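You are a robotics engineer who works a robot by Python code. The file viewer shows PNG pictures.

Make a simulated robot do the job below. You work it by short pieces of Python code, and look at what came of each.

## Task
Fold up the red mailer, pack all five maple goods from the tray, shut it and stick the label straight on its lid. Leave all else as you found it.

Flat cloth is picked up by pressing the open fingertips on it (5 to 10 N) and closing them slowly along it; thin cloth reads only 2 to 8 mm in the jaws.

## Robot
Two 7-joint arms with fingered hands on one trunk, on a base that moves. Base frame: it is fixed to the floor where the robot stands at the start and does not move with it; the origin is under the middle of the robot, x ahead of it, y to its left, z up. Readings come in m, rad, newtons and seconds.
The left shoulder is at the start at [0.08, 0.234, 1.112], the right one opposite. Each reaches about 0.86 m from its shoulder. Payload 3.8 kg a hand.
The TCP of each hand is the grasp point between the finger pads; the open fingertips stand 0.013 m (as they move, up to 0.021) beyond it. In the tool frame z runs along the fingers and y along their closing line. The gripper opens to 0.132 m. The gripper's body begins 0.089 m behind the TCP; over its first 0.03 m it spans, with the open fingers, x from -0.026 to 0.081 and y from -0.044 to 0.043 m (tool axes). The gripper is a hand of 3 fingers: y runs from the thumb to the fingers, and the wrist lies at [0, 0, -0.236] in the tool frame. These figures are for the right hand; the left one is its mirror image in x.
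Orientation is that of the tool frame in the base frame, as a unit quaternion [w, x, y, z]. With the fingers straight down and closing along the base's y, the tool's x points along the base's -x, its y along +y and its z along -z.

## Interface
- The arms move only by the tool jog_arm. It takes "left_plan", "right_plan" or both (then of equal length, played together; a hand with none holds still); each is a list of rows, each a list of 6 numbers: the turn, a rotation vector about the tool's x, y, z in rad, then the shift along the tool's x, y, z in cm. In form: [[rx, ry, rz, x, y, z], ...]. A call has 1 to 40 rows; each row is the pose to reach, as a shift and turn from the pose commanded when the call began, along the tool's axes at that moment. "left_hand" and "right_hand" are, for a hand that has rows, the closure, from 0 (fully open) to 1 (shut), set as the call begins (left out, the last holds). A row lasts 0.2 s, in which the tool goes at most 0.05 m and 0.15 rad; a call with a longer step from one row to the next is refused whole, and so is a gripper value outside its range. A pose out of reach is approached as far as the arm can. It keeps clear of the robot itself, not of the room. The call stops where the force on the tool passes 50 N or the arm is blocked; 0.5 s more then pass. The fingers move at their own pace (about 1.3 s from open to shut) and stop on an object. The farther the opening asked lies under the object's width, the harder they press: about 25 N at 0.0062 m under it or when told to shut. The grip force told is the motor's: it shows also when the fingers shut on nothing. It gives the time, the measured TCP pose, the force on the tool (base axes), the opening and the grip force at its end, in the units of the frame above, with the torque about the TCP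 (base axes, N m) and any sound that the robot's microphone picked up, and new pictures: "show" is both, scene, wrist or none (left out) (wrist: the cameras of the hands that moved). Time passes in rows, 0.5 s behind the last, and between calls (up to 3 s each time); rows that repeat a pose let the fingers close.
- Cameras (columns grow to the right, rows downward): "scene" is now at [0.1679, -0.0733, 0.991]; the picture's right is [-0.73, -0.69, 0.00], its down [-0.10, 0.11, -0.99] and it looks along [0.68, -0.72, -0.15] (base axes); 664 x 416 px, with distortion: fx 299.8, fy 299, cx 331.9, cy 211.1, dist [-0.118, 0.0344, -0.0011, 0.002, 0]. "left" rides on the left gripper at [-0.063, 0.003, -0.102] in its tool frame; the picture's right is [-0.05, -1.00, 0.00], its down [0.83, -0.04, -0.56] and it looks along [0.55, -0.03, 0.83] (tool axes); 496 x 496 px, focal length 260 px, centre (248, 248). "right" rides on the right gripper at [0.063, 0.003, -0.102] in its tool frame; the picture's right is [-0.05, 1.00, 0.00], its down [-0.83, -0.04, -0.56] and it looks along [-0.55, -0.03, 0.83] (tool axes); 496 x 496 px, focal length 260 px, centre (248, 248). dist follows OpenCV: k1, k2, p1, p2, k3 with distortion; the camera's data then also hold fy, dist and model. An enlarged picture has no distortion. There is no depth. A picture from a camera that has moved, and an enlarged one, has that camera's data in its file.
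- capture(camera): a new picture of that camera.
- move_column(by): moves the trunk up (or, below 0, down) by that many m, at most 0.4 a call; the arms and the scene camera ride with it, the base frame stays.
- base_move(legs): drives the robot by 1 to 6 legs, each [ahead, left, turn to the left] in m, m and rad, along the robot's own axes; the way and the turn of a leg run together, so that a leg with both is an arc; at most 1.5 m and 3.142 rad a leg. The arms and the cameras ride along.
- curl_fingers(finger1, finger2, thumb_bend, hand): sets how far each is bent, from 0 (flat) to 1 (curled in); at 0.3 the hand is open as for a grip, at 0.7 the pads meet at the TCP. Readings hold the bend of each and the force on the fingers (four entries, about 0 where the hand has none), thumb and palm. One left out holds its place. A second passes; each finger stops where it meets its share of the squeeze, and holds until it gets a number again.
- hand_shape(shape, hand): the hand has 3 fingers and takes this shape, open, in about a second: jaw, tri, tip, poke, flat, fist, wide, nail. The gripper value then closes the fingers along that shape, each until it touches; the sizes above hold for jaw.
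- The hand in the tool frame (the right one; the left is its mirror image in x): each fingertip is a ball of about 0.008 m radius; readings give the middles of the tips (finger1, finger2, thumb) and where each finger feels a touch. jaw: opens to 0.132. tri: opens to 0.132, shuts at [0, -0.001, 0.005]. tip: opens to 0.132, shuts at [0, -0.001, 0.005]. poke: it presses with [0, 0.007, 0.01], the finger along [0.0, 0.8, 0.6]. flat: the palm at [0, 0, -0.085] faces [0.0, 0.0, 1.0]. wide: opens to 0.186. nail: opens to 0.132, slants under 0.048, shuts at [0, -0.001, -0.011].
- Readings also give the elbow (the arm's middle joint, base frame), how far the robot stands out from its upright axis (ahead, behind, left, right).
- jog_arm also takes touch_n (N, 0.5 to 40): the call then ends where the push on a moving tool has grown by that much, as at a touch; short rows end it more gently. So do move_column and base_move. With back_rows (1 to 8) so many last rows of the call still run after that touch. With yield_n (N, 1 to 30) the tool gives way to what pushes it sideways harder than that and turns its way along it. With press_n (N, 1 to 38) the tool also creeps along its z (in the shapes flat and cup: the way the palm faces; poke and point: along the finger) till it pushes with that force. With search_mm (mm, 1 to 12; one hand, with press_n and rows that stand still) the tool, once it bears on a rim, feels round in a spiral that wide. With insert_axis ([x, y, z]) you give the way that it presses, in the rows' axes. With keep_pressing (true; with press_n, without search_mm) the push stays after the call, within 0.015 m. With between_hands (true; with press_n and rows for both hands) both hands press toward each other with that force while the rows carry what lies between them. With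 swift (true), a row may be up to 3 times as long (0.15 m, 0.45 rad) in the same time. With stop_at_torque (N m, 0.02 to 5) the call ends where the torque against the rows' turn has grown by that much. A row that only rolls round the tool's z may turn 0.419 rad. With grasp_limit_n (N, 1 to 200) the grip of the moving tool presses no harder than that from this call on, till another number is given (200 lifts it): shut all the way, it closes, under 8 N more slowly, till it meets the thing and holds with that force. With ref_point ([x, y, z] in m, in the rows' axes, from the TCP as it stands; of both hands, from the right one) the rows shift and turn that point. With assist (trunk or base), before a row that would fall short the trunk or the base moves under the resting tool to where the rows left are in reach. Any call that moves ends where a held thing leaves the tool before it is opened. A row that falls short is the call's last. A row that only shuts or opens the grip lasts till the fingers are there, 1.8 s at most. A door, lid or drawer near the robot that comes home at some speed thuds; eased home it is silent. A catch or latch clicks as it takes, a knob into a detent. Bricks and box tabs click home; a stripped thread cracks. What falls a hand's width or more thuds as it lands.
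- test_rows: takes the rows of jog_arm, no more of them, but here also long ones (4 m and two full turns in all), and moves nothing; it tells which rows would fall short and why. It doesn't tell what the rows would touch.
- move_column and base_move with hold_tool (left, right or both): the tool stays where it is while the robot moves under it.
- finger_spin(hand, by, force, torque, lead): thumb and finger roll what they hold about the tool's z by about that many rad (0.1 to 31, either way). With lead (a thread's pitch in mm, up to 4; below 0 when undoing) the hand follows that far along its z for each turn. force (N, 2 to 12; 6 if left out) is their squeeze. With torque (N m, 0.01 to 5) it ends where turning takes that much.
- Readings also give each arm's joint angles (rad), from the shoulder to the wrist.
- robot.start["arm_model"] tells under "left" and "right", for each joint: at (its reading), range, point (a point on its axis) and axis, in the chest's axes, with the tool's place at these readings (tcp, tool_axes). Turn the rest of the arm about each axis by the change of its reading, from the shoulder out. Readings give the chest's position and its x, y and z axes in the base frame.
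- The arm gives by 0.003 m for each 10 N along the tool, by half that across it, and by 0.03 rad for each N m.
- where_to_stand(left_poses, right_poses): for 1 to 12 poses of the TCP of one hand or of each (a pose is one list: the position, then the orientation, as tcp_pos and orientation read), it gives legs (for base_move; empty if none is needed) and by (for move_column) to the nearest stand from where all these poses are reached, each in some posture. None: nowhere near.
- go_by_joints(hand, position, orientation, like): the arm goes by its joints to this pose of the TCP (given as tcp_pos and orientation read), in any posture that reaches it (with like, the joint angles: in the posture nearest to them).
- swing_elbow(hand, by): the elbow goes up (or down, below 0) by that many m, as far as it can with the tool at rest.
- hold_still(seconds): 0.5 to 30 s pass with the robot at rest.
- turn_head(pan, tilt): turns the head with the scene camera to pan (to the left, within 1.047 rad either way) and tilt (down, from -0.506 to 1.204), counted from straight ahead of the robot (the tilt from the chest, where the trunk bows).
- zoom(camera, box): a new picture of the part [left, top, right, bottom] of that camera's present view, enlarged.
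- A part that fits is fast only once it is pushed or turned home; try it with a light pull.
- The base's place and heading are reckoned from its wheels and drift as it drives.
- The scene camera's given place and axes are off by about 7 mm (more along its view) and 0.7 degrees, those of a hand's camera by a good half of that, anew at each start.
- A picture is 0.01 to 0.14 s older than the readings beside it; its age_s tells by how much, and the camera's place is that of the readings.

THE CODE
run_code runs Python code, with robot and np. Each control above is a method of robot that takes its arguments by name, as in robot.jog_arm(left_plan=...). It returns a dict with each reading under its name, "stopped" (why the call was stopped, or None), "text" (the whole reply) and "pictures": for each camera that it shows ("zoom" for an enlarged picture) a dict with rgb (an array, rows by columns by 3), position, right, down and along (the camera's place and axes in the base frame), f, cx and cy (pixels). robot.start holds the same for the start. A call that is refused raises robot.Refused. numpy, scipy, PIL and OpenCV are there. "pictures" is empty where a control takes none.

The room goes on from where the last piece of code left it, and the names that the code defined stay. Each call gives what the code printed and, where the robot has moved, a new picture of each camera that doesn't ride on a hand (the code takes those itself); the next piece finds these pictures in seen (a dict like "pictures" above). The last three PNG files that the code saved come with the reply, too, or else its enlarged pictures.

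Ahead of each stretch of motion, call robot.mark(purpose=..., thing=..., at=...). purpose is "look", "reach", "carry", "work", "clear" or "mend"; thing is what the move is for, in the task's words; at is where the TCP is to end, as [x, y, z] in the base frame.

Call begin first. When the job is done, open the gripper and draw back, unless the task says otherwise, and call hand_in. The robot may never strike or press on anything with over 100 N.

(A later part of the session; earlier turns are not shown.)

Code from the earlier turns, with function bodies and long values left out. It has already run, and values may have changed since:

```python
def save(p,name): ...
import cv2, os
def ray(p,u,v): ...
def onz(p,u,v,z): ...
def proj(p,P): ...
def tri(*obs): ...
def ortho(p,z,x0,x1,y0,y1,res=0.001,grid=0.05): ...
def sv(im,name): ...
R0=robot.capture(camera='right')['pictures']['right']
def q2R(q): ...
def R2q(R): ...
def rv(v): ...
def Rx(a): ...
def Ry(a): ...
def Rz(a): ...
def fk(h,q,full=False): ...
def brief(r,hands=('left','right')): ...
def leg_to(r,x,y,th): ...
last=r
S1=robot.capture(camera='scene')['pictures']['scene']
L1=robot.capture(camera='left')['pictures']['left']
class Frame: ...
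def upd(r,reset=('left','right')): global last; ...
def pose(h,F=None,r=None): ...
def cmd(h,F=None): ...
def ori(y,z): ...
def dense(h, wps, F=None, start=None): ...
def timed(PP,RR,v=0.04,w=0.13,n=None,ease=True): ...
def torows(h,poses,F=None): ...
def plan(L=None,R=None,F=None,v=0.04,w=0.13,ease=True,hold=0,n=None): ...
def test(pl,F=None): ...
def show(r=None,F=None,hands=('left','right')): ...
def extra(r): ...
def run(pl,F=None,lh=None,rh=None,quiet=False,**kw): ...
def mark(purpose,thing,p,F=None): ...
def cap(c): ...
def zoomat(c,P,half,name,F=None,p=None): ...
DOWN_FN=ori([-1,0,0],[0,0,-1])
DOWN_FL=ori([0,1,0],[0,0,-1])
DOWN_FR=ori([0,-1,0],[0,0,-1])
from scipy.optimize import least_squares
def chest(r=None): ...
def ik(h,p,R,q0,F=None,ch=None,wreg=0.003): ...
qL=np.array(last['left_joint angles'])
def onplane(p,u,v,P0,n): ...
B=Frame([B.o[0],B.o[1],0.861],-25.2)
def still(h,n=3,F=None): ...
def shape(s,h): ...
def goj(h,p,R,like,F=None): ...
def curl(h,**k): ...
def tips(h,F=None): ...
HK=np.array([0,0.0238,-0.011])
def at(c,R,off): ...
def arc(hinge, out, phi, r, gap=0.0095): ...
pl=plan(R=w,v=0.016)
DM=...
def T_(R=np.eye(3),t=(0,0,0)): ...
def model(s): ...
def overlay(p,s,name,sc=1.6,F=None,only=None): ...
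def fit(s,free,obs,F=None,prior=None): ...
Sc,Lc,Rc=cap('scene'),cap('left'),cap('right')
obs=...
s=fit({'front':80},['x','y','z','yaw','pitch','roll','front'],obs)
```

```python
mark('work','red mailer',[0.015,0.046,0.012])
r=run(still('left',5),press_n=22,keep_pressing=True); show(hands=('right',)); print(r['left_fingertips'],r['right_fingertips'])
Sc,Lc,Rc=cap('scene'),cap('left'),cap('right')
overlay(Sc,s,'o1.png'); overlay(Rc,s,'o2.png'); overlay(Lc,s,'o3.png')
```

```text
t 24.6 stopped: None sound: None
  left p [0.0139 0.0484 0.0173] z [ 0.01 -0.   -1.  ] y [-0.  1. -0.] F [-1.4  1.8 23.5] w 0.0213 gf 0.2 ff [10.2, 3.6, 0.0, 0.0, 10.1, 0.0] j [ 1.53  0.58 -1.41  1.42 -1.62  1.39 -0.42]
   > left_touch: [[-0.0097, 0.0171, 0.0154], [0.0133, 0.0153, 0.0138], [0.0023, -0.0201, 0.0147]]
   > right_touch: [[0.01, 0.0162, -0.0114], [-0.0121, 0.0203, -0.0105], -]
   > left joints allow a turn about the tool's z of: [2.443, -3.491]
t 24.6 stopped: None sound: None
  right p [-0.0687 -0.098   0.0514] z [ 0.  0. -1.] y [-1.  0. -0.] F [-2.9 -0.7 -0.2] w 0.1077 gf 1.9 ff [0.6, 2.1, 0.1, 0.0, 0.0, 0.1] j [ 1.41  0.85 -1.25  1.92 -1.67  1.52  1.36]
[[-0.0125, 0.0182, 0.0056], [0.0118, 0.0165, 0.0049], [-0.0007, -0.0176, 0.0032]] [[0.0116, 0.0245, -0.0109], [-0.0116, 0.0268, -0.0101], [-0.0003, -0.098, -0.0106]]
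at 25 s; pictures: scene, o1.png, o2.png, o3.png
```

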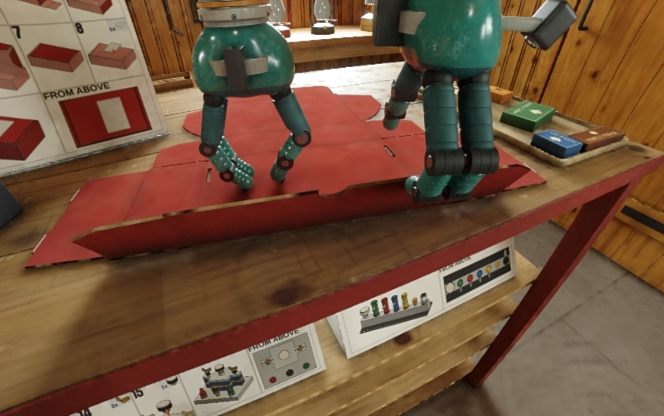

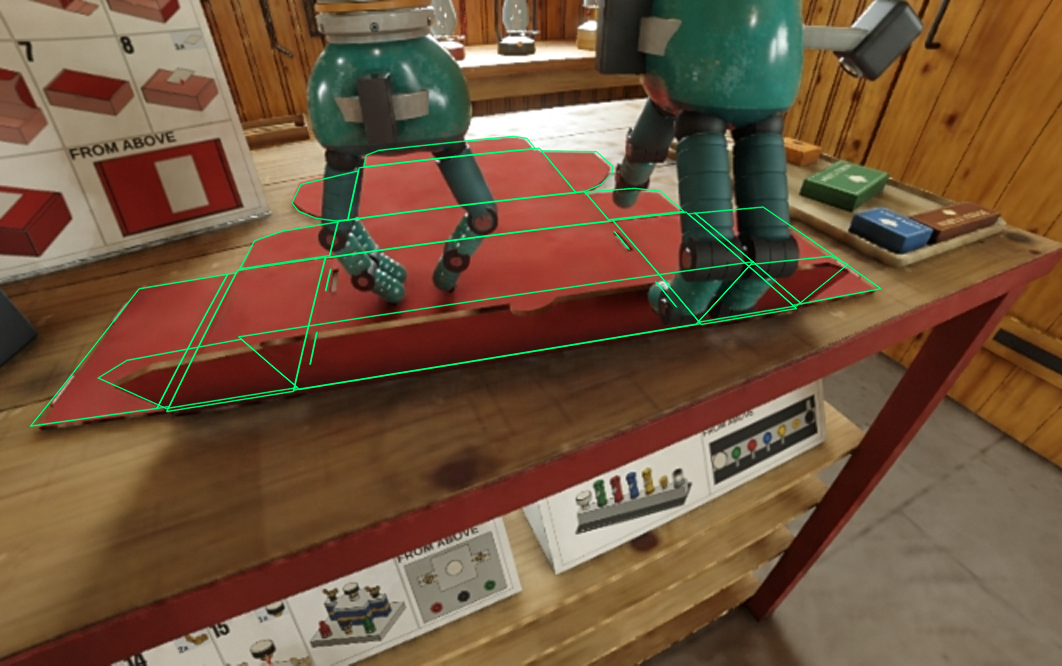

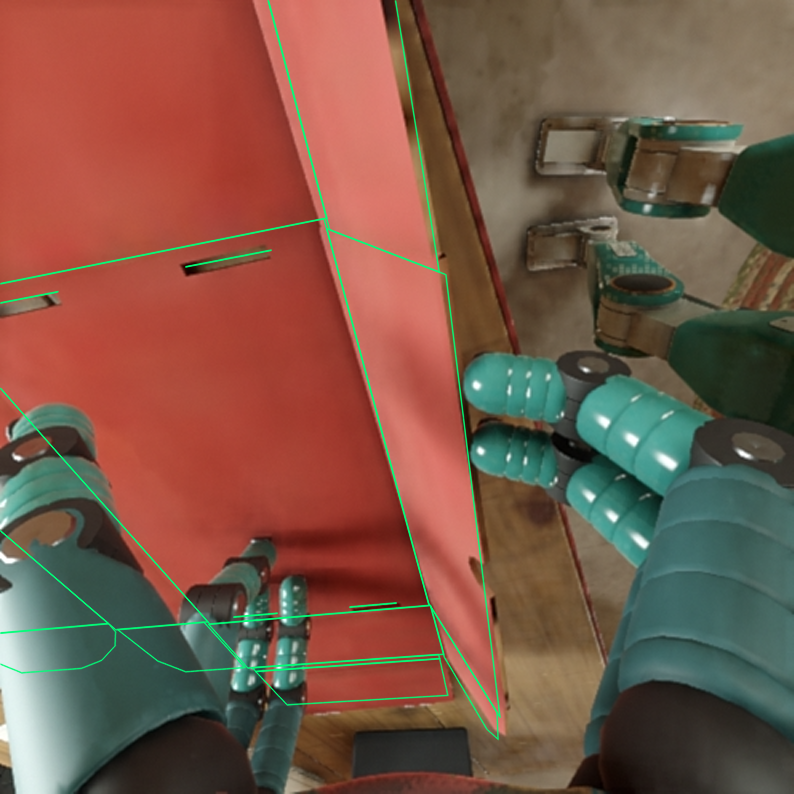

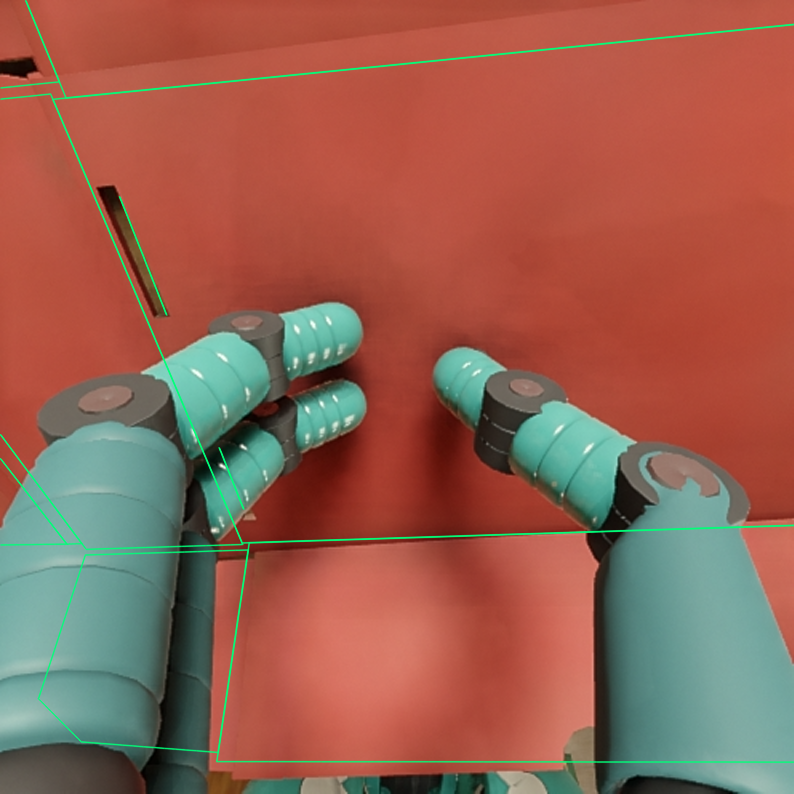

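```python
def reframe(s):
    global B
    B=Frame(B.w([s.get('x',0),s.get('y',0),0]),B.yaw+s.get('yaw',0)); t=dict(s); t.update(x=0,y=0,yaw=0,z=0,pitch=0,roll=0); return t
B0=B
s.update(yaw=8.0,x=0.0185); s=reframe(s)
p,R=cmd('right'); print(p+R@HK, pose('left')[0])
hg=[-0.079,-0.078,0.003]
w=[at(arc(hg,[-1,0,0],f,r_,0.009),DOWN_FN,HK) for f,r_ in ((75,0.064),(90,0.060),(105,0.058),(120,0.058))]
pl=plan(R=w,v=0.012); mark('work','red mailer front wall',pl['right'][-1][0])
r=run(pl); show(hands=('left',))
Sc,Lc,Rc=cap('scene'),cap('left'),cap('right'); s['front']=115
overlay(Sc,s,'o1.png'); overlay(Rc,s,'o2.png'); overlay(Lc,s,'o3.png')
```

```text
[-0.1225 -0.0812  0.0615] [0.0022 0.0491 0.0173]
t 26.5 stopped: None sound: None
  right p [-0.0341 -0.0781  0.0507] z [-0. -0. -1.] y [-1.  0.  0.] F [-4.6  0.4  1. ] w 0.1091 gf 2.6 ff [2.3, 1.8, 0.0, 0.1, 0.0, 0.0] j [ 1.46  0.74 -1.26  1.62 -1.66  1.52  1.04]
   > left_touch: [[-0.0101, 0.0153, 0.0139], [0.0136, 0.0162, 0.0137], [0.0017, -0.0207, 0.0131]]
   > right_touch: [[0.0077, 0.0216, -0.0032], [-0.0152, 0.0213, -0.0035], -]
   > right joints allow a turn about the tool's z of: [1.92, -4.014]
t 26.5 stopped: None sound: None
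  left p [0.0023 0.0496 0.0178] z [ 0.01 -0.   -1.  ] y [ 0.14  0.99 -0.  ] F [ 1.4  2.4 20.5] w 0.0198 gf 0.1 ff [5.6, 7.6, 0.0, 0.1, 7.5, 0.0] j [ 1.53  0.58 -1.41  1.42 -1.62  1.39 -0.42]
at 26 s; pictures: scene, o1.png, o2.png, o3.png
```

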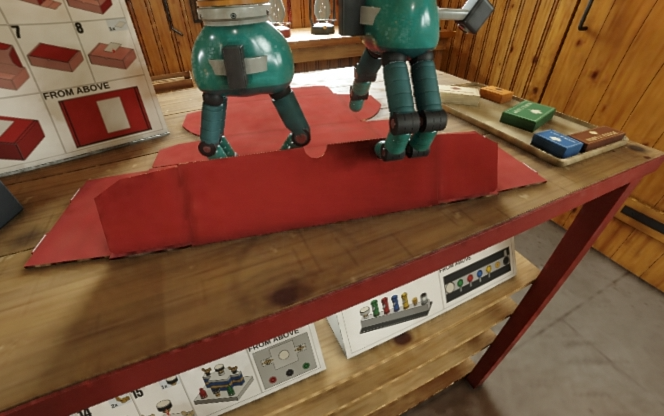

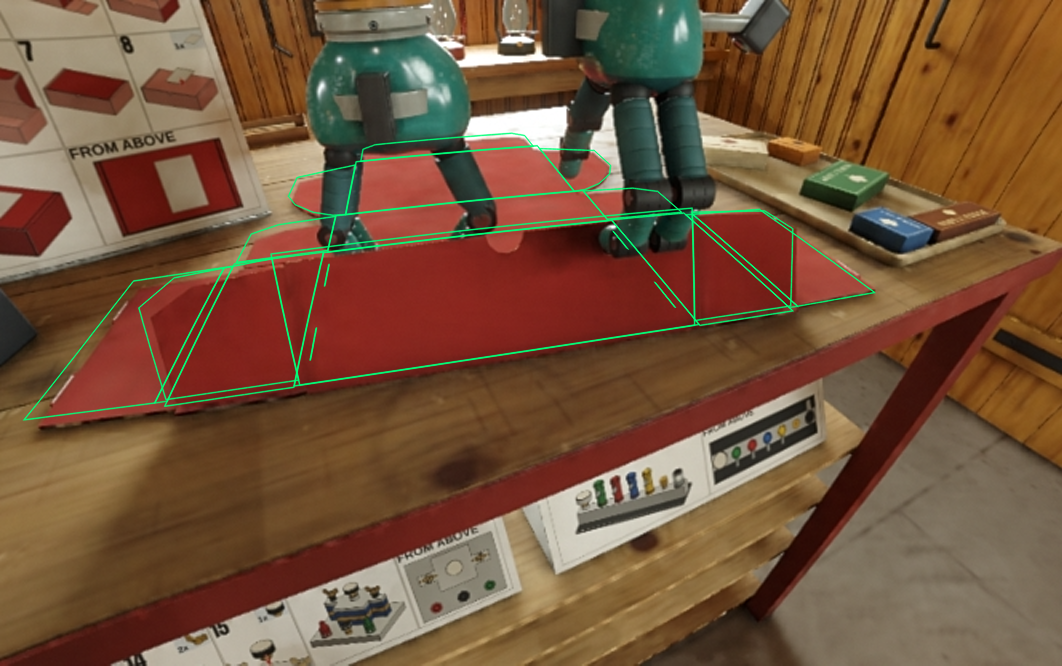

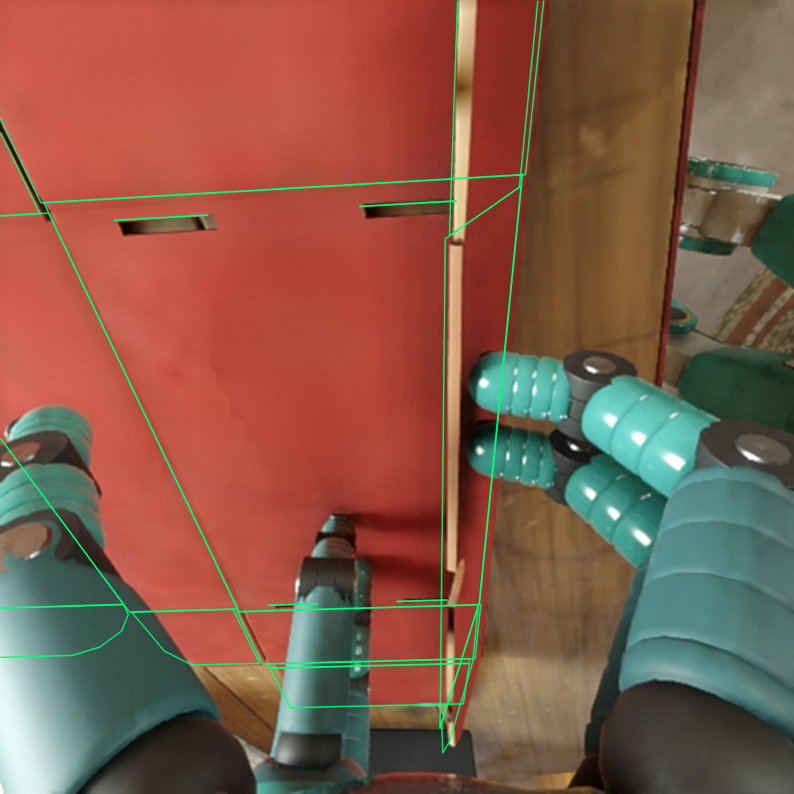

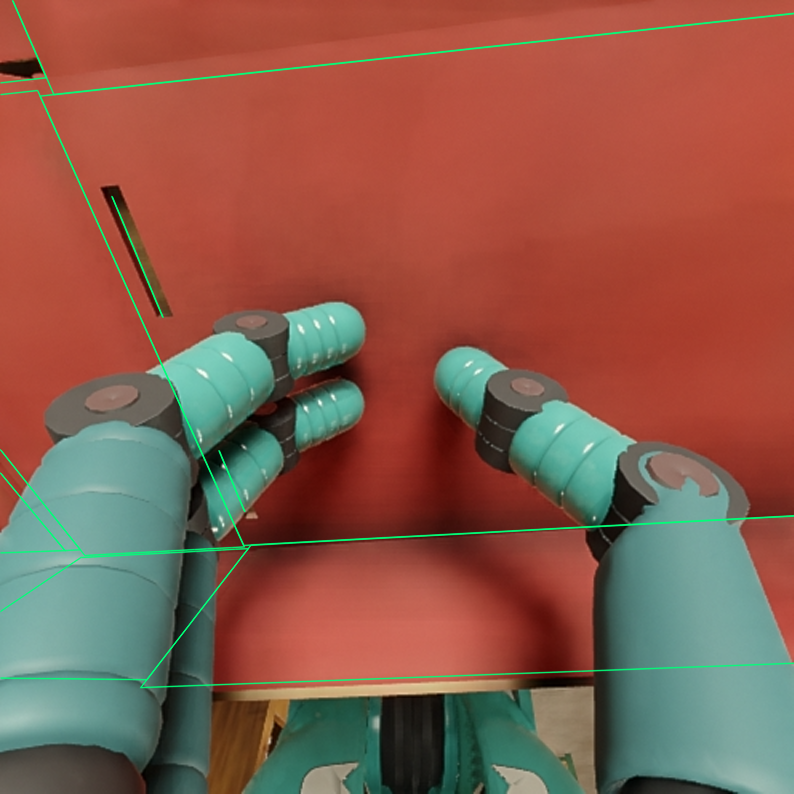

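```python
w=[at(arc(hg,[-1,0,0],f,r_,0.011),DOWN_FN,HK) for f,r_ in ((105,0.058),(90,0.059))]
pl=plan(R=w,v=0.014,hold=1); mark('work','red mailer front wall',pl['right'][-1][0])
r=run(pl)
Sc,Lc,Rc=cap('scene'),cap('left'),cap('right'); s['front']=88
overlay(Rc,s,'o2.png')
```

```text
t 28.0 stopped: None sound: None
  right p [-0.0687 -0.0777  0.0537] z [ 0.   -0.01 -1.  ] y [-1.  0. -0.] F [-1.4  0.7  0.5] w 0.1062 gf 0.3 ff [0.5, 0.3, 0.0, 0.0, 0.1, 0.0] j [ 1.44  0.79 -1.25  1.78 -1.66  1.52  1.14]
   > left_touch: [[-0.0108, 0.0174, 0.0136], [0.0118, 0.0158, 0.0135], [0.0004, -0.0221, 0.014]]
   > right_touch: [[0.0102, 0.0172, -0.0105], [-0.0127, 0.0169, -0.011], -]
   > right joints allow a turn about the tool's z of: [1.92, -4.014]
at 28 s; pictures: scene, o2.png
```

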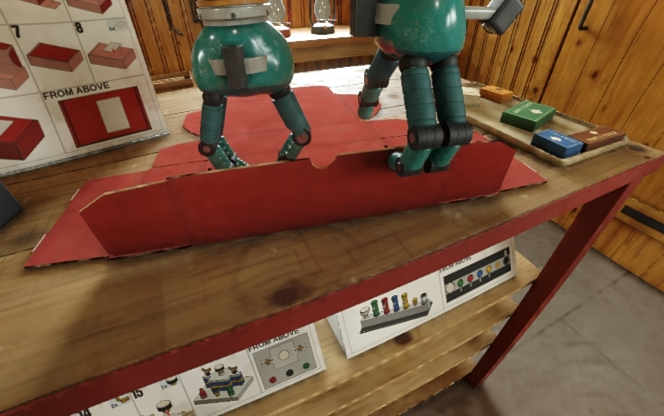

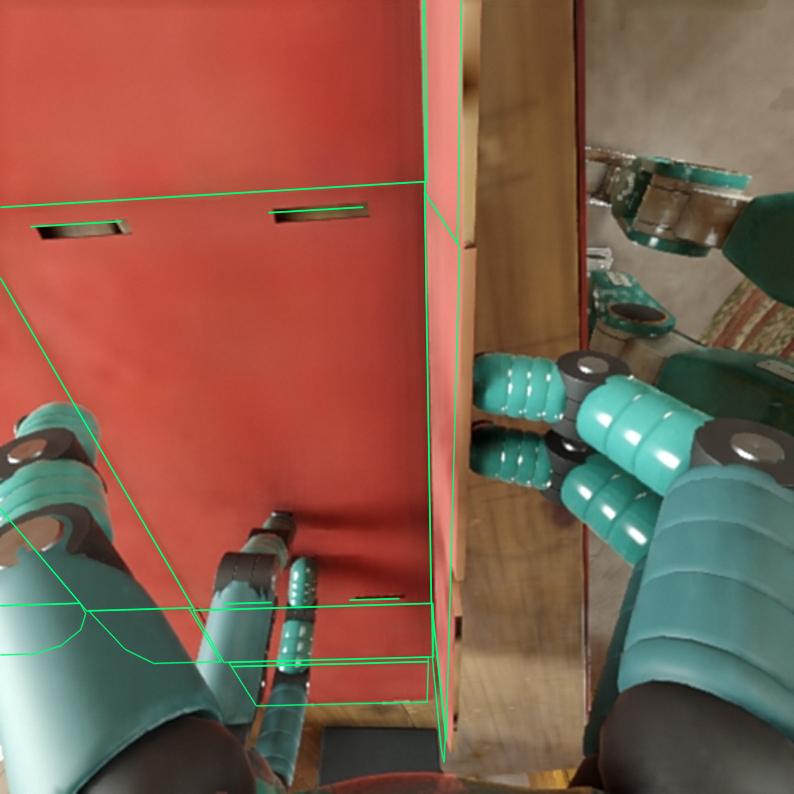

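```python
w=[at(arc(hg,[-1,0,0],f,r_,0.009),DOWN_FN,HK) for f,r_ in ((105,0.058),(118,0.058),(129,0.058))]
pl=plan(R=w,v=0.018,hold=1); mark('work','red mailer front wall',pl['right'][-1][0])
r=run(pl); Rc1=cap('right'); Sc1=cap('scene'); s['front']=122; overlay(Rc1,s,'o1.png')
w=[at(arc(hg,[-1,0,0],112,0.060,0.010),DOWN_FN,HK),at([-0.098,-0.082,0.072],DOWN_FN,HK),at([-0.104,-0.12,0.105],DOWN_FN,HK)]
pl=plan(R=w,v=0.025); mark('clear','red mailer front wall',pl['right'][-1][0])
r=run(pl); show(hands=('left',))
Sc,Lc,Rc=cap('scene'),cap('left'),cap('right'); s['front']=90
overlay(Rc,s,'o2.png'); overlay(Sc,s,'o3.png')
```

```text
t 29.4 stopped: None sound: None
  right p [-0.0272 -0.0791  0.0453] z [-0.   -0.01 -1.  ] y [-1.  0.  0.] F [-4.7 -1.   3.2] w 0.1082 gf 2.5 ff [2.3, 2.4, 0.0, 0.0, 0.1, 0.1] j [ 1.46  0.72 -1.26  1.58 -1.67  1.52  1.02]
   > left_touch: [[-0.0095, 0.0188, 0.0139], [0.0127, 0.0171, 0.0132], [0.0014, -0.0213, 0.0149]]
   > right_touch: [[0.007, 0.0218, -0.0024], [-0.0156, 0.0231, -0.0022], -]
   > right joints allow a turn about the tool's z of: [1.92, -4.014]
t 30.7 stopped: stopped in row 5 (right hand): the held thing left the tool; the commanded pose is now the measured one sound: None
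  right p [-0.0724 -0.0823  0.0643] z [ 0.01 -0.01 -1.  ] y [-1.   -0.   -0.01] F [-0.3 -0.1 -0.4] w 0.1059 gf 0.1 ff [0.3, 0.2, 0.0, 0.0, 0.0, 0.1] j [ 1.46  0.82 -1.25  1.81 -1.65  1.53  1.16]
   > left_touch: [[-0.0097, 0.0172, 0.0151], [0.0124, 0.0167, 0.0147], [0.0014, -0.0219, 0.0152]]
   > right joints allow a turn about the tool's z of: [1.92, -4.014]
   > stopped in row 5 (right hand): the held thing left the tool; the commanded pose is now the measured one
t 30.7 stopped: stopped in row 5 (right hand): the held thing left the tool; the commanded pose is now the measured one sound: None
  left p [0.0029 0.0479 0.0161] z [ 0.  0. -1.] y [0.14 0.99 0.  ] F [-1.3  2.  23.1] w 0.018 gf 0.0 ff [7.9, 6.5, 0.0, 0.1, 8.2, 0.1] j [ 1.53  0.58 -1.41  1.42 -1.62  1.39 -0.42]
at 31 s; pictures: scene, o1.png, o2.png, o3.png
```

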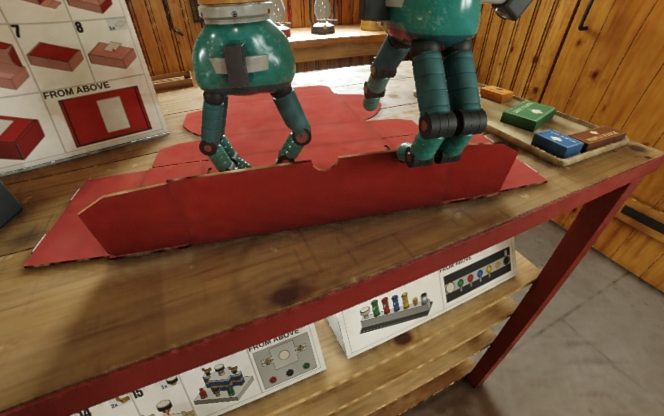

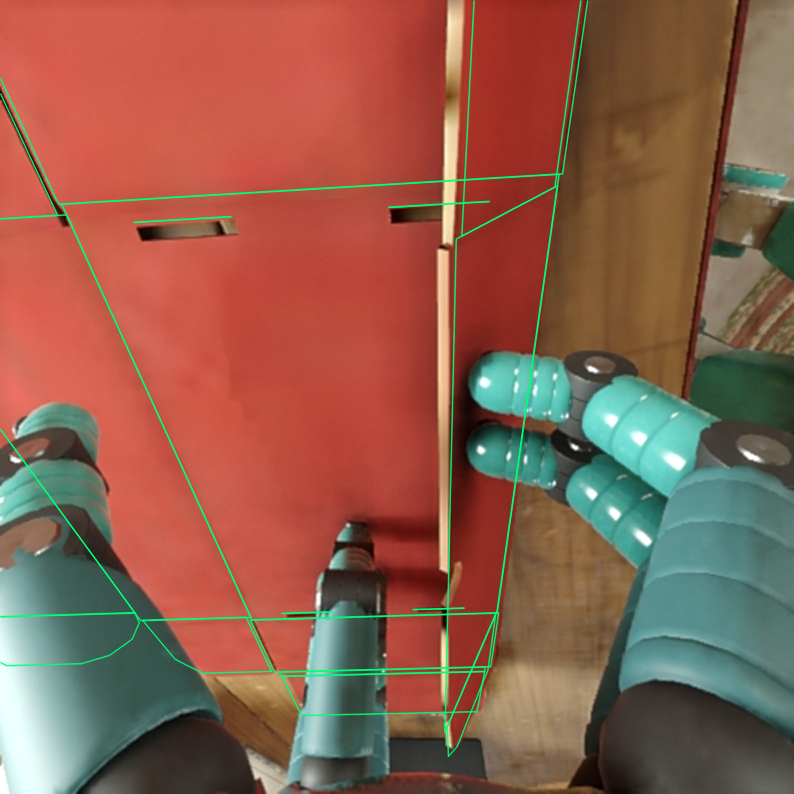

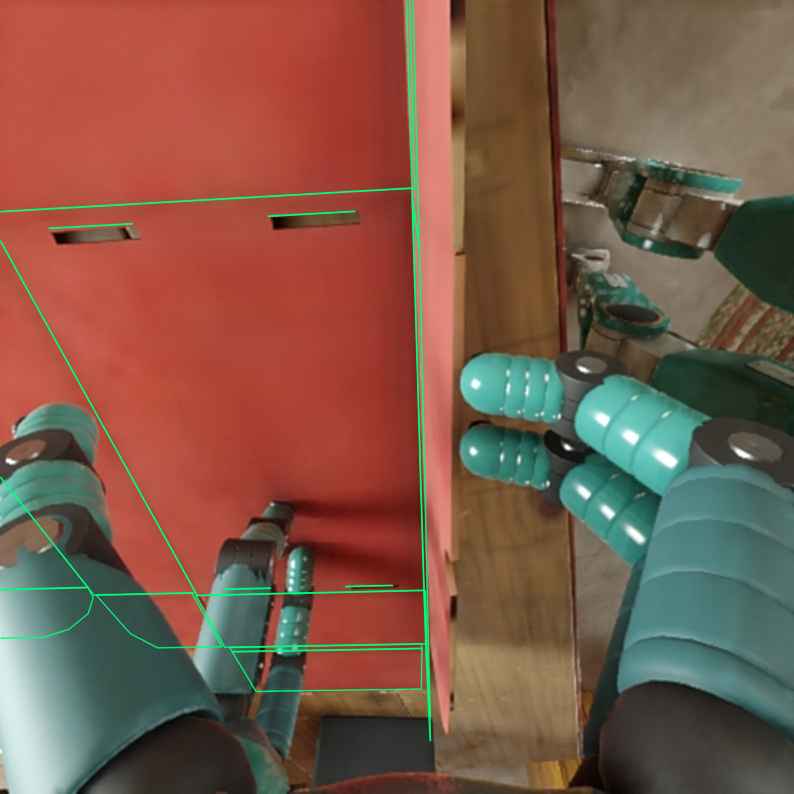

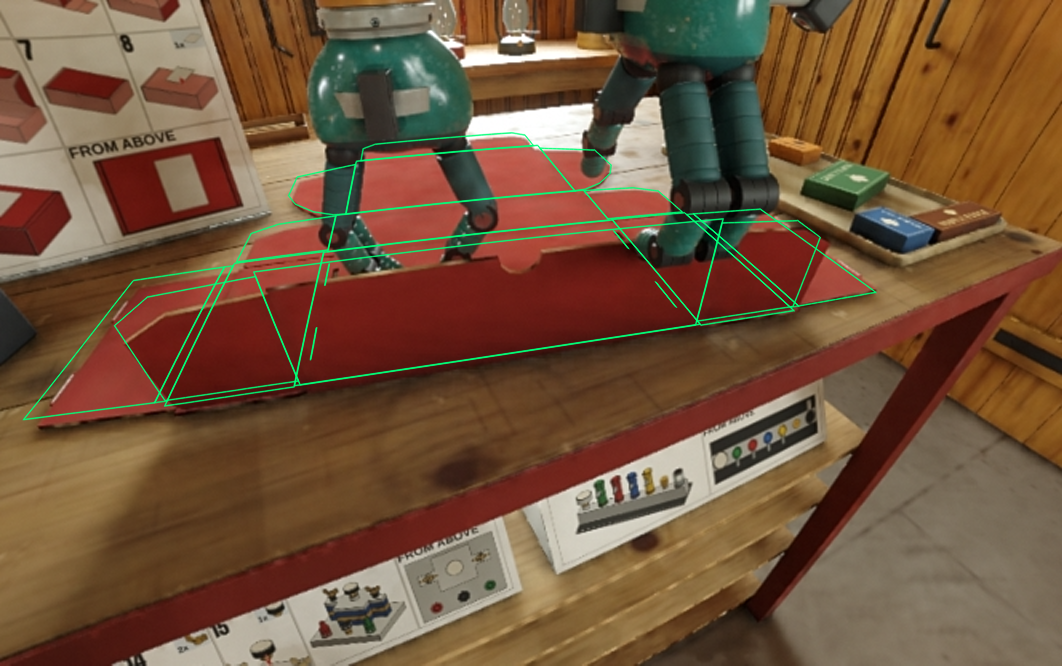

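```python
pl=plan(R=[at([-0.106,-0.09,0.085],DOWN_FN,HK),at([-0.10,-0.125,0.11],DOWN_FN,HK)],v=0.025); mark('clear','red mailer front wall',pl['right'][-1][0])
r=run(pl)
Sc,Lc,Rc=cap('scene'),cap('left'),cap('right'); s['front']=80
overlay(Rc,s,'o2.png'); overlay(Sc,s,'o3.png'); overlay(Lc,s,'o1.png')
```

```text
t 32.8 stopped: None sound: None
  right p [-0.0757 -0.1265  0.1   ] z [-0.  0. -1.] y [-1.  0.  0.] F [-0.6  0.6  0.7] w 0.1059 gf 0.0 ff [0.0, 0.1, 0.0, 0.1, 0.1, 0.0] j [ 1.46  0.96 -1.19  1.85 -1.57  1.57  1.07]
   > left_touch: [[-0.0114, 0.0157, 0.0141], [0.0126, 0.0191, 0.0149], [0.0013, -0.0208, 0.0145]]
   > right joints allow a turn about the tool's z of: [1.92, -4.014]
at 33 s; pictures: scene, o2.png, o3.png, o1.png
```

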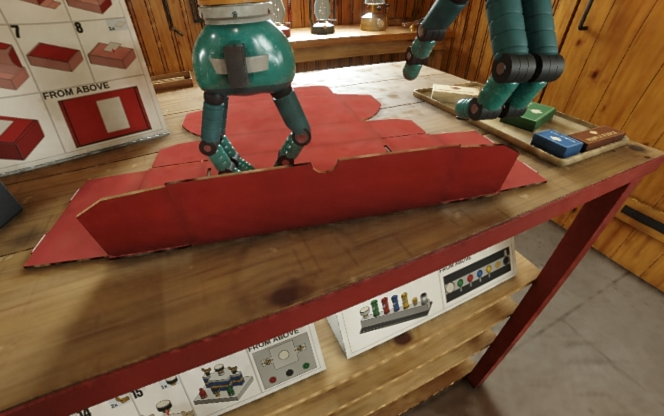

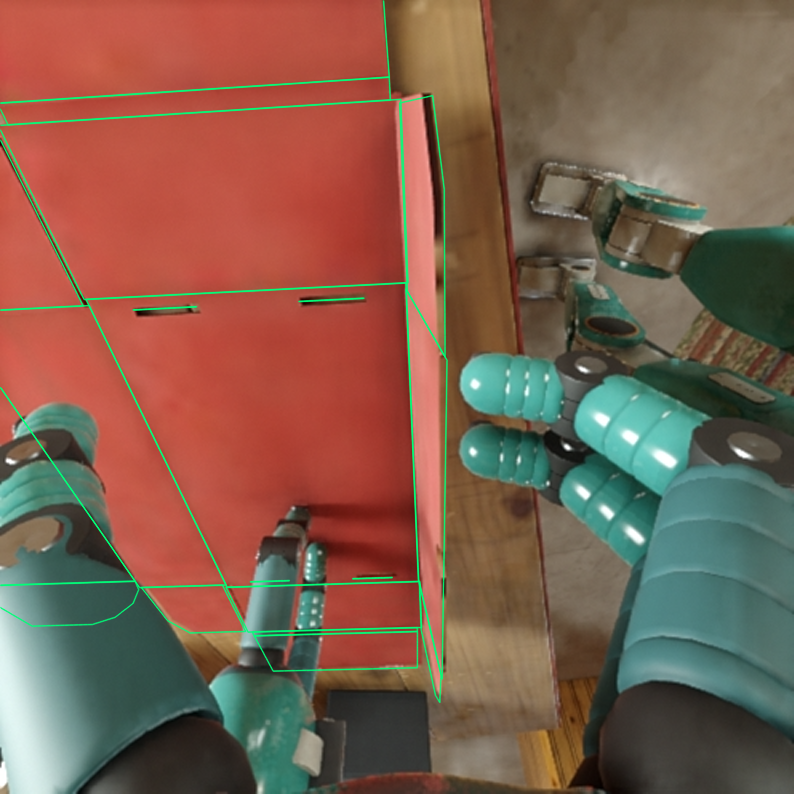

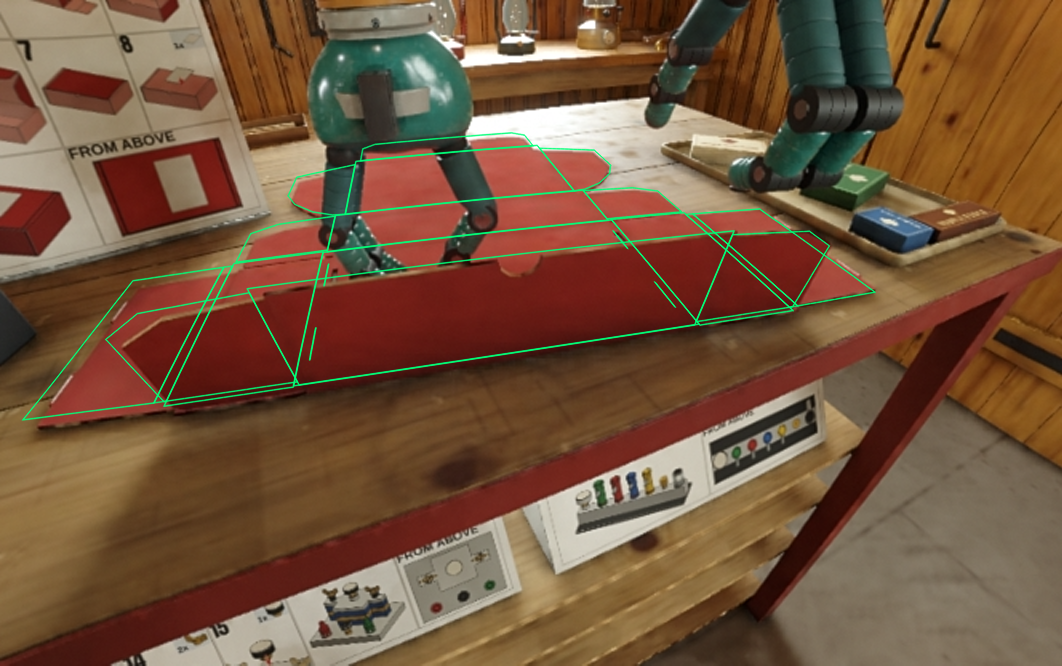

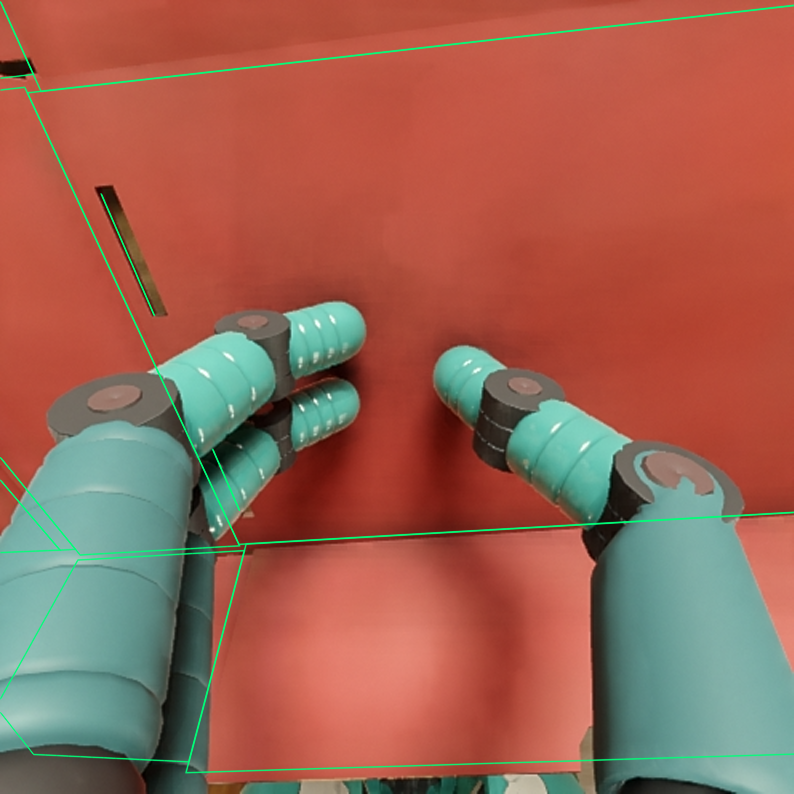

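```python
s['front']=81
def vchest(x,y,th,r=None):
    r=r or last; Cp,CR=chest(r); x0,y0,t0=r['robot x, y, heading']; M=Rz(np.degrees(th-t0))
    return M@(Cp-[x0,y0,0])+[x,y,0],M@CR
def standB(d,y=0,dth=0):
    p=B.w([-d,y,0]); return p[0],p[1],np.radians(B.yaw+dth)
def finger(tip,ang,sg,x):
    # tip (y,z); ang: distal slant inward from z in degrees
    a=np.radians(ang); t=np.array([abs(tip[0]),tip[1]]); j3=t+0.02*np.array([np.sin(a),-np.cos(a)]); b=np.array([0.03,-0.087])
    dv=j3-b; D=min(np.linalg.norm(dv),0.0839); al=np.arccos((0.05**2+D*D-0.034**2)/(0.1*D)); be=np.arctan2(dv[0],dv[1])+al
    j2=b+0.05*np.array([np.sin(be),np.cos(be)])
    return [np.array([x,sg*q[0],q[1]]) for q in (b,j2,j3,t)]
def handpts(h,f=((0.0238,-0.011),65),t=((0.028,-0.012),65)):
    out=[]
    for nm,(tp,an),sg,x in (('f1',f,1,0.012),('f2',f,1,-0.012),('th',t,-1,0)):
        J=finger(tp,an,sg,x)
        for i,rad in enumerate((0.0105,0.0095,0.0085)):
            for u in np.linspace(0,1,5): out.append((nm+('tip' if i==2 else str(i)),J[i]+(J[i+1]-J[i])*u,rad if (i,u)!=(2,1) else 0.008))
    for y in (-0.02,0,0.02):
        for z in (-0.11,-0.13): out.append(('body',np.array([0,y,z]),0.027))
    for z in (-0.11,-0.125,-0.14): out.append(('box',np.array([-0.03,0,z]),0.01))
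    for z,rad in ((-0.16,0.034),(-0.19,0.03),(-0.236,0.043)): out.append(('wrist',np.array([0,0,z]),rad))
    out+= [('cam',np.array([0.068,0.003,-0.108]),0.017),('cam',np.array([0.045,0,-0.112]),0.008)]
    if h=='left': out=[(n,p*[-1,1,1],r_) for n,p,r_ in out]
    return out
def polydist(P,Q):
    n=np.cross(Q[1]-Q[0],Q[2]-Q[0]); n/=np.linalg.norm(n); c=Q.mean(0); d=(P-Q[0])@n; Pp=P-np.outer(d,n); ins=np.ones(len(P),bool); e=np.full(len(P),9.)
    for i in range(len(Q)):
        a,b=Q[i],Q[(i+1)%len(Q)]; m=np.cross(n,b-a); m*=np.sign(m@(c-a)); ins&=(Pp-a)@m>=0
        u=np.clip((P-a)@(b-a)/((b-a)@(b-a)),0,1); e=np.minimum(e,np.linalg.norm(P-a-np.outer(u,b-a),axis=1))
    return np.where(ins,np.abs(d),e)
def clear(HP,p,R,s,thr=0.006):
    P=np.array([p+R@q for _,q,_ in HP]); rad=np.array([r_ for *_,r_ in HP]); nm=[n for n,*_ in HP]; res={}
    ds={k:polydist(P,Q)-rad for k,Q in model(s).items() if len(Q)>2}; ds['table']=P[:,2]-rad
    for k,d in ds.items():
        for i in np.where(d<thr)[0]: res[(nm[i],k)]=min(res.get((nm[i],k),9),d[i])
    return ' '.join(f'{a}-{b}:{1000*v:.0f}' for (a,b),v in res.items())
def yawL(psi): return ori([-np.sin(np.radians(psi)),np.cos(np.radians(psi)),0],[0,0,-1])
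for d in (0.41,0.44):
    ch=vchest(*standB(d)); print('d',d)
    for psi in (150,165,180):
        print(' L',psi,ik('left',[-0.03,0.035,0.016],Ry(-15)@yawL(psi),np.array([1.5,0.7,-1.3,1.9,-1.6,1.4,2.6]),ch=ch))
    q=np.array([1.5,0.5,-1.3,1.0,-1.6,1.4,-0.5])
    for c,R in (([0.185,-0.18,0.01],Rz(-30)@Rx(10)@DOWN_FR),([0.19,-0.15,0.04],Rz(-15)@Rx(45)@DOWN_FR),([0.165,-0.115,0.055],Ry(-30)@Rz(5)@Rx(68)@DOWN_FR),([0.09,-0.115,0.10],Ry(-75)@Rz(15)@Rx(80)@DOWN_FR),([0.02,-0.115,0.085],Ry(-100)@Rz(15)@Rx(85)@DOWN_FR)):
        o=ik('right',*at(c,R,HK),q,ch=ch); q=o[0]; print(' R',R[:,2].round(2),R[:,0].round(2),o)
```

```text
d 0.41
 L 150 (array([ 1.3556,  0.6386, -1.3194,  2.0794, -2.0871,  1.5764,  2.749 ]), 0.0, 0.0, array([-0.0816,  0.3335,  0.2602]))
 L 165 (array([ 1.208 ,  0.5876, -1.1641,  2.0762, -2.1717,  1.719 ,  2.9211]), 0.0, 0.0, array([-0.0957,  0.3326,  0.2147]))
 L 180 (array([ 0.9925,  0.4591, -0.9367,  2.069 , -2.3485,  1.9311,  3.002 ]), 0.0, 0.0, array([-0.1275,  0.3151,  0.146 ]))
 R [ 0.09  0.15 -0.98] [ 0.87 -0.5   0.  ] (array([ 1.4167,  0.6987, -1.2957,  1.0433, -1.5571,  1.2479, -0.4341]), 0.0, 0.0, array([-0.0771, -0.3428,  0.2864]))
 R [ 0.18  0.68 -0.71] [ 0.97 -0.26  0.  ] (array([ 1.1325,  0.8301, -0.9106,  1.1755, -1.2477,  1.0327, -0.9958]), 0.0, 0.0, array([-0.1207, -0.4064,  0.2349]))
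 R [ 0.12  0.92 -0.36] [0.86 0.09 0.5 ] (array([ 0.8684,  0.7265, -0.5729,  1.2073, -1.0504,  1.1082, -1.8946]), 0.0, 0.0, array([-0.158 , -0.4051,  0.1623]))
 R [ 0.1   0.95 -0.29] [0.25 0.26 0.93] (array([ 0.568 ,  0.7109, -0.2668,  1.6363, -1.2226,  1.1686, -2.4642]), 0.0, 0.0, array([-0.2301, -0.4276,  0.1091]))
 R [ 0.13  0.96 -0.24] [-0.17  0.26  0.95] (array([ 0.2871,  0.505 , -0.0312,  1.8676, -1.4111,  1.3033, -2.8495]), 0.0, 0.0, array([-0.3111, -0.3914,  0.0441]))
d 0.44
 L 150 (array([ 1.3973,  0.6476, -1.3419,  1.9816, -2.0527,  1.5075,  2.6759]), 0.0, 0.0, array([-0.1083,  0.3321,  0.2733]))
 L 165 (array([ 1.2536,  0.6012, -1.1811,  1.9786, -2.1398,  1.6479,  2.856 ]), 0.0, 0.0, array([-0.1202,  0.3323,  0.2292]))
 L 180 (array([ 1.0972,  0.5177, -1.004 ,  1.9738, -2.263 ,  1.804 ,  3.002 ]), 0.0, 0.0, array([-0.1394,  0.3229,  0.1792]))
 R [ 0.09  0.15 -0.98] [ 0.87 -0.5   0.  ] (array([ 1.4496,  0.5785, -1.2814,  0.7739, -1.5287,  1.2696, -0.5862]), 0.0, 0.0, array([-0.0967, -0.3039,  0.2835]))
 R [ 0.18  0.68 -0.71] [ 0.97 -0.26  0.  ] (array([ 1.1983,  0.7357, -0.9047,  0.9561, -1.2235,  1.0932, -1.1039]), 0.0, 0.0, array([-0.1319, -0.3753,  0.2386]))
 R [ 0.12  0.92 -0.36] [0.86 0.09 0.5 ] (array([ 0.9628,  0.6636, -0.585 ,  1.0072, -1.0335,  1.1719, -1.9719]), 0.0, 0.0, array([-0.1643, -0.3802,  0.174 ]))
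 R [ 0.1   0.95 -0.29] [0.25 0.26 0.93] (array([ 0.6498,  0.6741, -0.2739,  1.4999, -1.2209,  1.2097, -2.5097]), 0.0, 0.0, array([-0.2365, -0.4128,  0.1156]))
 R [ 0.13  0.96 -0.24] [-0.17  0.26  0.95] (array([ 0.37  ,  0.4885, -0.0327,  1.7561, -1.4142,  1.3253, -2.877 ]), 0.0, 0.0, array([-0.3144, -0.3832,  0.0491]))
at 33 s; pictures: none, as the robot has not moved
```

```python
ch=vchest(*standB(0.44,-0.09))
HPr=handpts('right',t=((0.097,-0.010),25)); 
HPl=handpts('left',f=((0.055,0.005),5),t=((0.055,0.005),5))
def lidpt(back,lid,sl,Y,gap=0.0115):
    a=np.radians(back); b=np.radians(back+lid)
    return np.array([0.079+0.0725*np.cos(a)+sl*np.cos(b)+gap*np.sin(b),Y,0.003+0.0725*np.sin(a)+sl*np.sin(b)-gap*np.cos(b)])
path=[([0.178,-0.180,0.010],Rz(-30)@Rx(8)@DOWN_FR,dict()),
([0.190,-0.160,0.010],Rz(-30)@Rx(8)@DOWN_FR,dict(wR=12)),
([0.190,-0.150,0.030],Rz(-22)@Rx(28)@DOWN_FR,dict(wR=22,back=10,lid=0)),
(lidpt(28,2,0.034,-0.132)+[-0.004,0,0.007],Ry(-12)@Rz(-10)@Rx(55)@DOWN_FR,dict(back=28,lid=2,wR=18)),
(lidpt(48,5,0.032,-0.115),Ry(-30)@Rz(5)@Rx(72)@DOWN_FR,dict(back=48,lid=5,wR=4)),
(lidpt(70,7,0.028,-0.112),Ry(-48)@Rz(12)@Rx(78)@DOWN_FR,dict(back=70,lid=7)),
(lidpt(95,7,0.024,-0.112),Ry(-65)@Rz(15)@Rx(80)@DOWN_FR,dict(back=95,lid=7)),
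(lidpt(115,0,0.022,-0.112),Ry(-75)@Rz(15)@Rx(80)@DOWN_FR,dict(back=115,lid=0)),
(lidpt(130,-15,0.020,-0.112),Ry(-80)@Rz(15)@Rx(80)@DOWN_FR,dict(back=130,lid=-15))]
q=np.array([1.5,0.5,-1.3,1.0,-1.6,1.4,-0.5]); pL=np.array([-0.036,0.04,0.017]); RL=Ry(-25)@DOWN_FL
print(ik('left',pL,RL,qL,ch=ch))
for c,R,a in path:
    p,_=at(c,R,HK); o=ik('right',p,R,q,ch=ch); q=o[0]; t=dict(s); t.update(a)
    print(np.round(c,3),'z',R[:,2].round(2),'wrist',(p-0.236*R[:,2]).round(3),'thumb',(p+R@[0,-0.097,-0.01]).round(3),q.round(2),o[1],o[3].round(2)); print('     R:',clear(HPr,p,R,t)); print('     L:',clear(HPl,pL,RL,t))
```

```text
(array([ 1.4223,  0.9618, -1.53  ,  2.2804, -2.2789,  1.3711,  0.1745]), 0.0, 0.0, array([-0.1436,  0.3273,  0.3136]))
[ 0.178 -0.18   0.01 ] z [ 0.07  0.12 -0.99] wrist [ 0.174 -0.187  0.236] thumb [ 0.238 -0.076  0.026] [ 1.52  0.36 -1.31  0.62 -1.55  1.29 -0.5 ] 0.0 [-0.09 -0.32  0.28]
     R: f1tip-table:2 f2tip-table:2
     L: f2tip-base:-4 thtip-base:1 f20-front:2 f2tip-table:-1 thtip-table:4
[ 0.19 -0.16  0.01] z [ 0.07  0.12 -0.99] wrist [ 0.186 -0.167  0.236] thumb [ 0.25  -0.056  0.026] [ 1.58  0.15 -1.33  0.22 -1.48  1.3  -0.69] 0.0008 [-0.1  -0.25  0.28]
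     R: f1tip-wR:-4 f2tip-wR:-6 f1tip-table:2 f2tip-table:2
     L: f2tip-base:-4 thtip-base:1 f20-front:2 f2tip-table:-1 thtip-table:4
[ 0.19 -0.15  0.03] z [ 0.18  0.44 -0.88] wrist [ 0.158 -0.228  0.24 ] thumb [ 0.23  -0.051  0.086] [ 1.43  0.53 -1.2   0.9  -1.44  1.06 -0.63] 0.0 [-0.1  -0.38  0.28]
     R: f1tip-wR:3 f21-wR:6 f2tip-wR:-4
     L: f2tip-base:-4 thtip-base:1 f20-front:2 f2tip-table:-1 thtip-table:4
[ 0.174 -0.132  0.051] z [ 0.26  0.81 -0.53] wrist [ 0.114 -0.3    0.19 ] thumb [ 0.166 -0.063  0.15 ] [ 1.1   0.66 -0.86  1.2  -1.27  0.82 -1.18] 0.0 [-0.14 -0.46  0.2 ]
     R: f1tip-wR:6 f2tip-wR:-3
     L: f2tip-base:-4 thtip-base:1 f20-front:2 f2tip-table:-1 thtip-table:4
[ 0.156 -0.115  0.076] z [ 0.08  0.95 -0.31] wrist [ 0.125 -0.321  0.164] thumb [ 0.096 -0.077  0.173] [ 1.    0.55 -0.62  1.08 -1.07  1.07 -1.88] 0.0 [-0.15 -0.43  0.17]
     R: f2tip-lid:0 f2tip-wR:-1 cam-wR:2
     L: f2tip-base:-4 thtip-base:1 f20-front:2 f2tip-table:-1 thtip-table:4
[ 0.121 -0.112  0.096] z [ 0.02  0.96 -0.29] wrist [ 0.099 -0.322  0.176] thumb [ 0.03  -0.086  0.171] [ 0.92  0.58 -0.55  1.27 -1.12  1.11 -2.11] 0.0 [-0.17 -0.45  0.15]
     R: f2tip-lid:-1 f2tip-wR:-2 body-wR:5 cam-wR:4
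     L: f2tip-base:-4 thtip-base:1 f20-front:2 f2tip-table:-1 thtip-table:4
[ 0.079 -0.112  0.101] z [ 0.05  0.95 -0.3 ] wrist [ 0.046 -0.322  0.179] thumb [-0.031 -0.091  0.146] [ 0.77  0.62 -0.49  1.55 -1.26  1.04 -2.23] 0.0 [-0.21 -0.48  0.12]
     R: f2tip-lid:-2 f2tip-wR:-3 body-wR:0
     L: f2tip-base:-4 thtip-base:1 f20-front:2 f2tip-table:-1 thtip-table:4
[ 0.049 -0.112  0.094] z [ 0.1   0.95 -0.29] wrist [ 0.004 -0.322  0.164] thumb [-0.067 -0.091  0.119] [ 0.63  0.61 -0.43  1.71 -1.38  0.99 -2.32] 0.0 [-0.24 -0.48  0.1 ]
     R: f2tip-back:5 f2tip-lid:-3 f2tip-wR:-4 body-wR:-0
     L: f2tip-base:-4 thtip-base:1 f20-front:2 f2tip-table:-1 thtip-table:4
[ 0.034 -0.112  0.082] z [ 0.13  0.95 -0.28] wrist [-0.017 -0.322  0.148] thumb [-0.084 -0.091  0.097] [ 0.55  0.57 -0.4   1.77 -1.45  0.99 -2.4 ] 0.0 [-0.26 -0.48  0.08]
     R: f2tip-back:4 f2tip-eBR:5 f2tip-lid:-2 f2tip-wR:-3 body-wR:1
     L: f2tip-base:-4 thtip-base:1 f20-front:2 cam-lid:-5 f2tip-table:-1 thtip-table:4
at 33 s; pictures: none, as the robot has not moved
```

```python
mark('reach','red mailer back wall',pose('right')[0])
lg=leg_to(last,*standB(0.42,-0.09)); print(lg)
r=robot.base_move(legs=[lg],hold_tool='both'); upd(r); show(); extra(r); print(r['robot x, y, heading'],r['chest position'],r['stands out'])
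Sc,Lc,Rc=cap('scene'),cap('left'),cap('right')
overlay(Rc,s,'o2.png'); overlay(Sc,s,'o3.png'); overlay(Lc,s,'o1.png')
```

```text
[0.08215041069978375, -0.1564517503743471, 0.13680336865697534]
t 37.0 stopped: None sound: None
  left p [0.0015 0.0517 0.0168] z [ 0.   -0.01 -1.  ] y [ 0.13  0.99 -0.01] F [-1.5 -2.2 23.4] w 0.0208 gf 0.1 ff [1.9, 10.5, 0.1, 0.1, 9.6, 0.1] j [ 1.45  0.92 -1.42  1.88 -1.67  1.35 -0.45]
  right p [-0.075  -0.1205  0.0975] z [-0.    0.01 -1.  ] y [-1.   -0.01  0.  ] F [-0.3 -0.1 -0.4] w 0.1059 gf 0.0 ff [0.0, 0.0, 0.0, 0.1, 0.0, 0.1] j [ 1.53  0.72 -1.21  2.05 -1.58  1.59  1.65]
   > left_touch: [[-0.0099, 0.016, 0.014], [0.0134, 0.0167, 0.0149], [0.0019, -0.0222, 0.0139]]
[0.178, -0.5276, -0.288] [0.1599, -0.5235, 1.1831] [0.505, 0.28, 0.47, 0.395]
at 37 s; pictures: scene, o2.png, o3.png, o1.png
```

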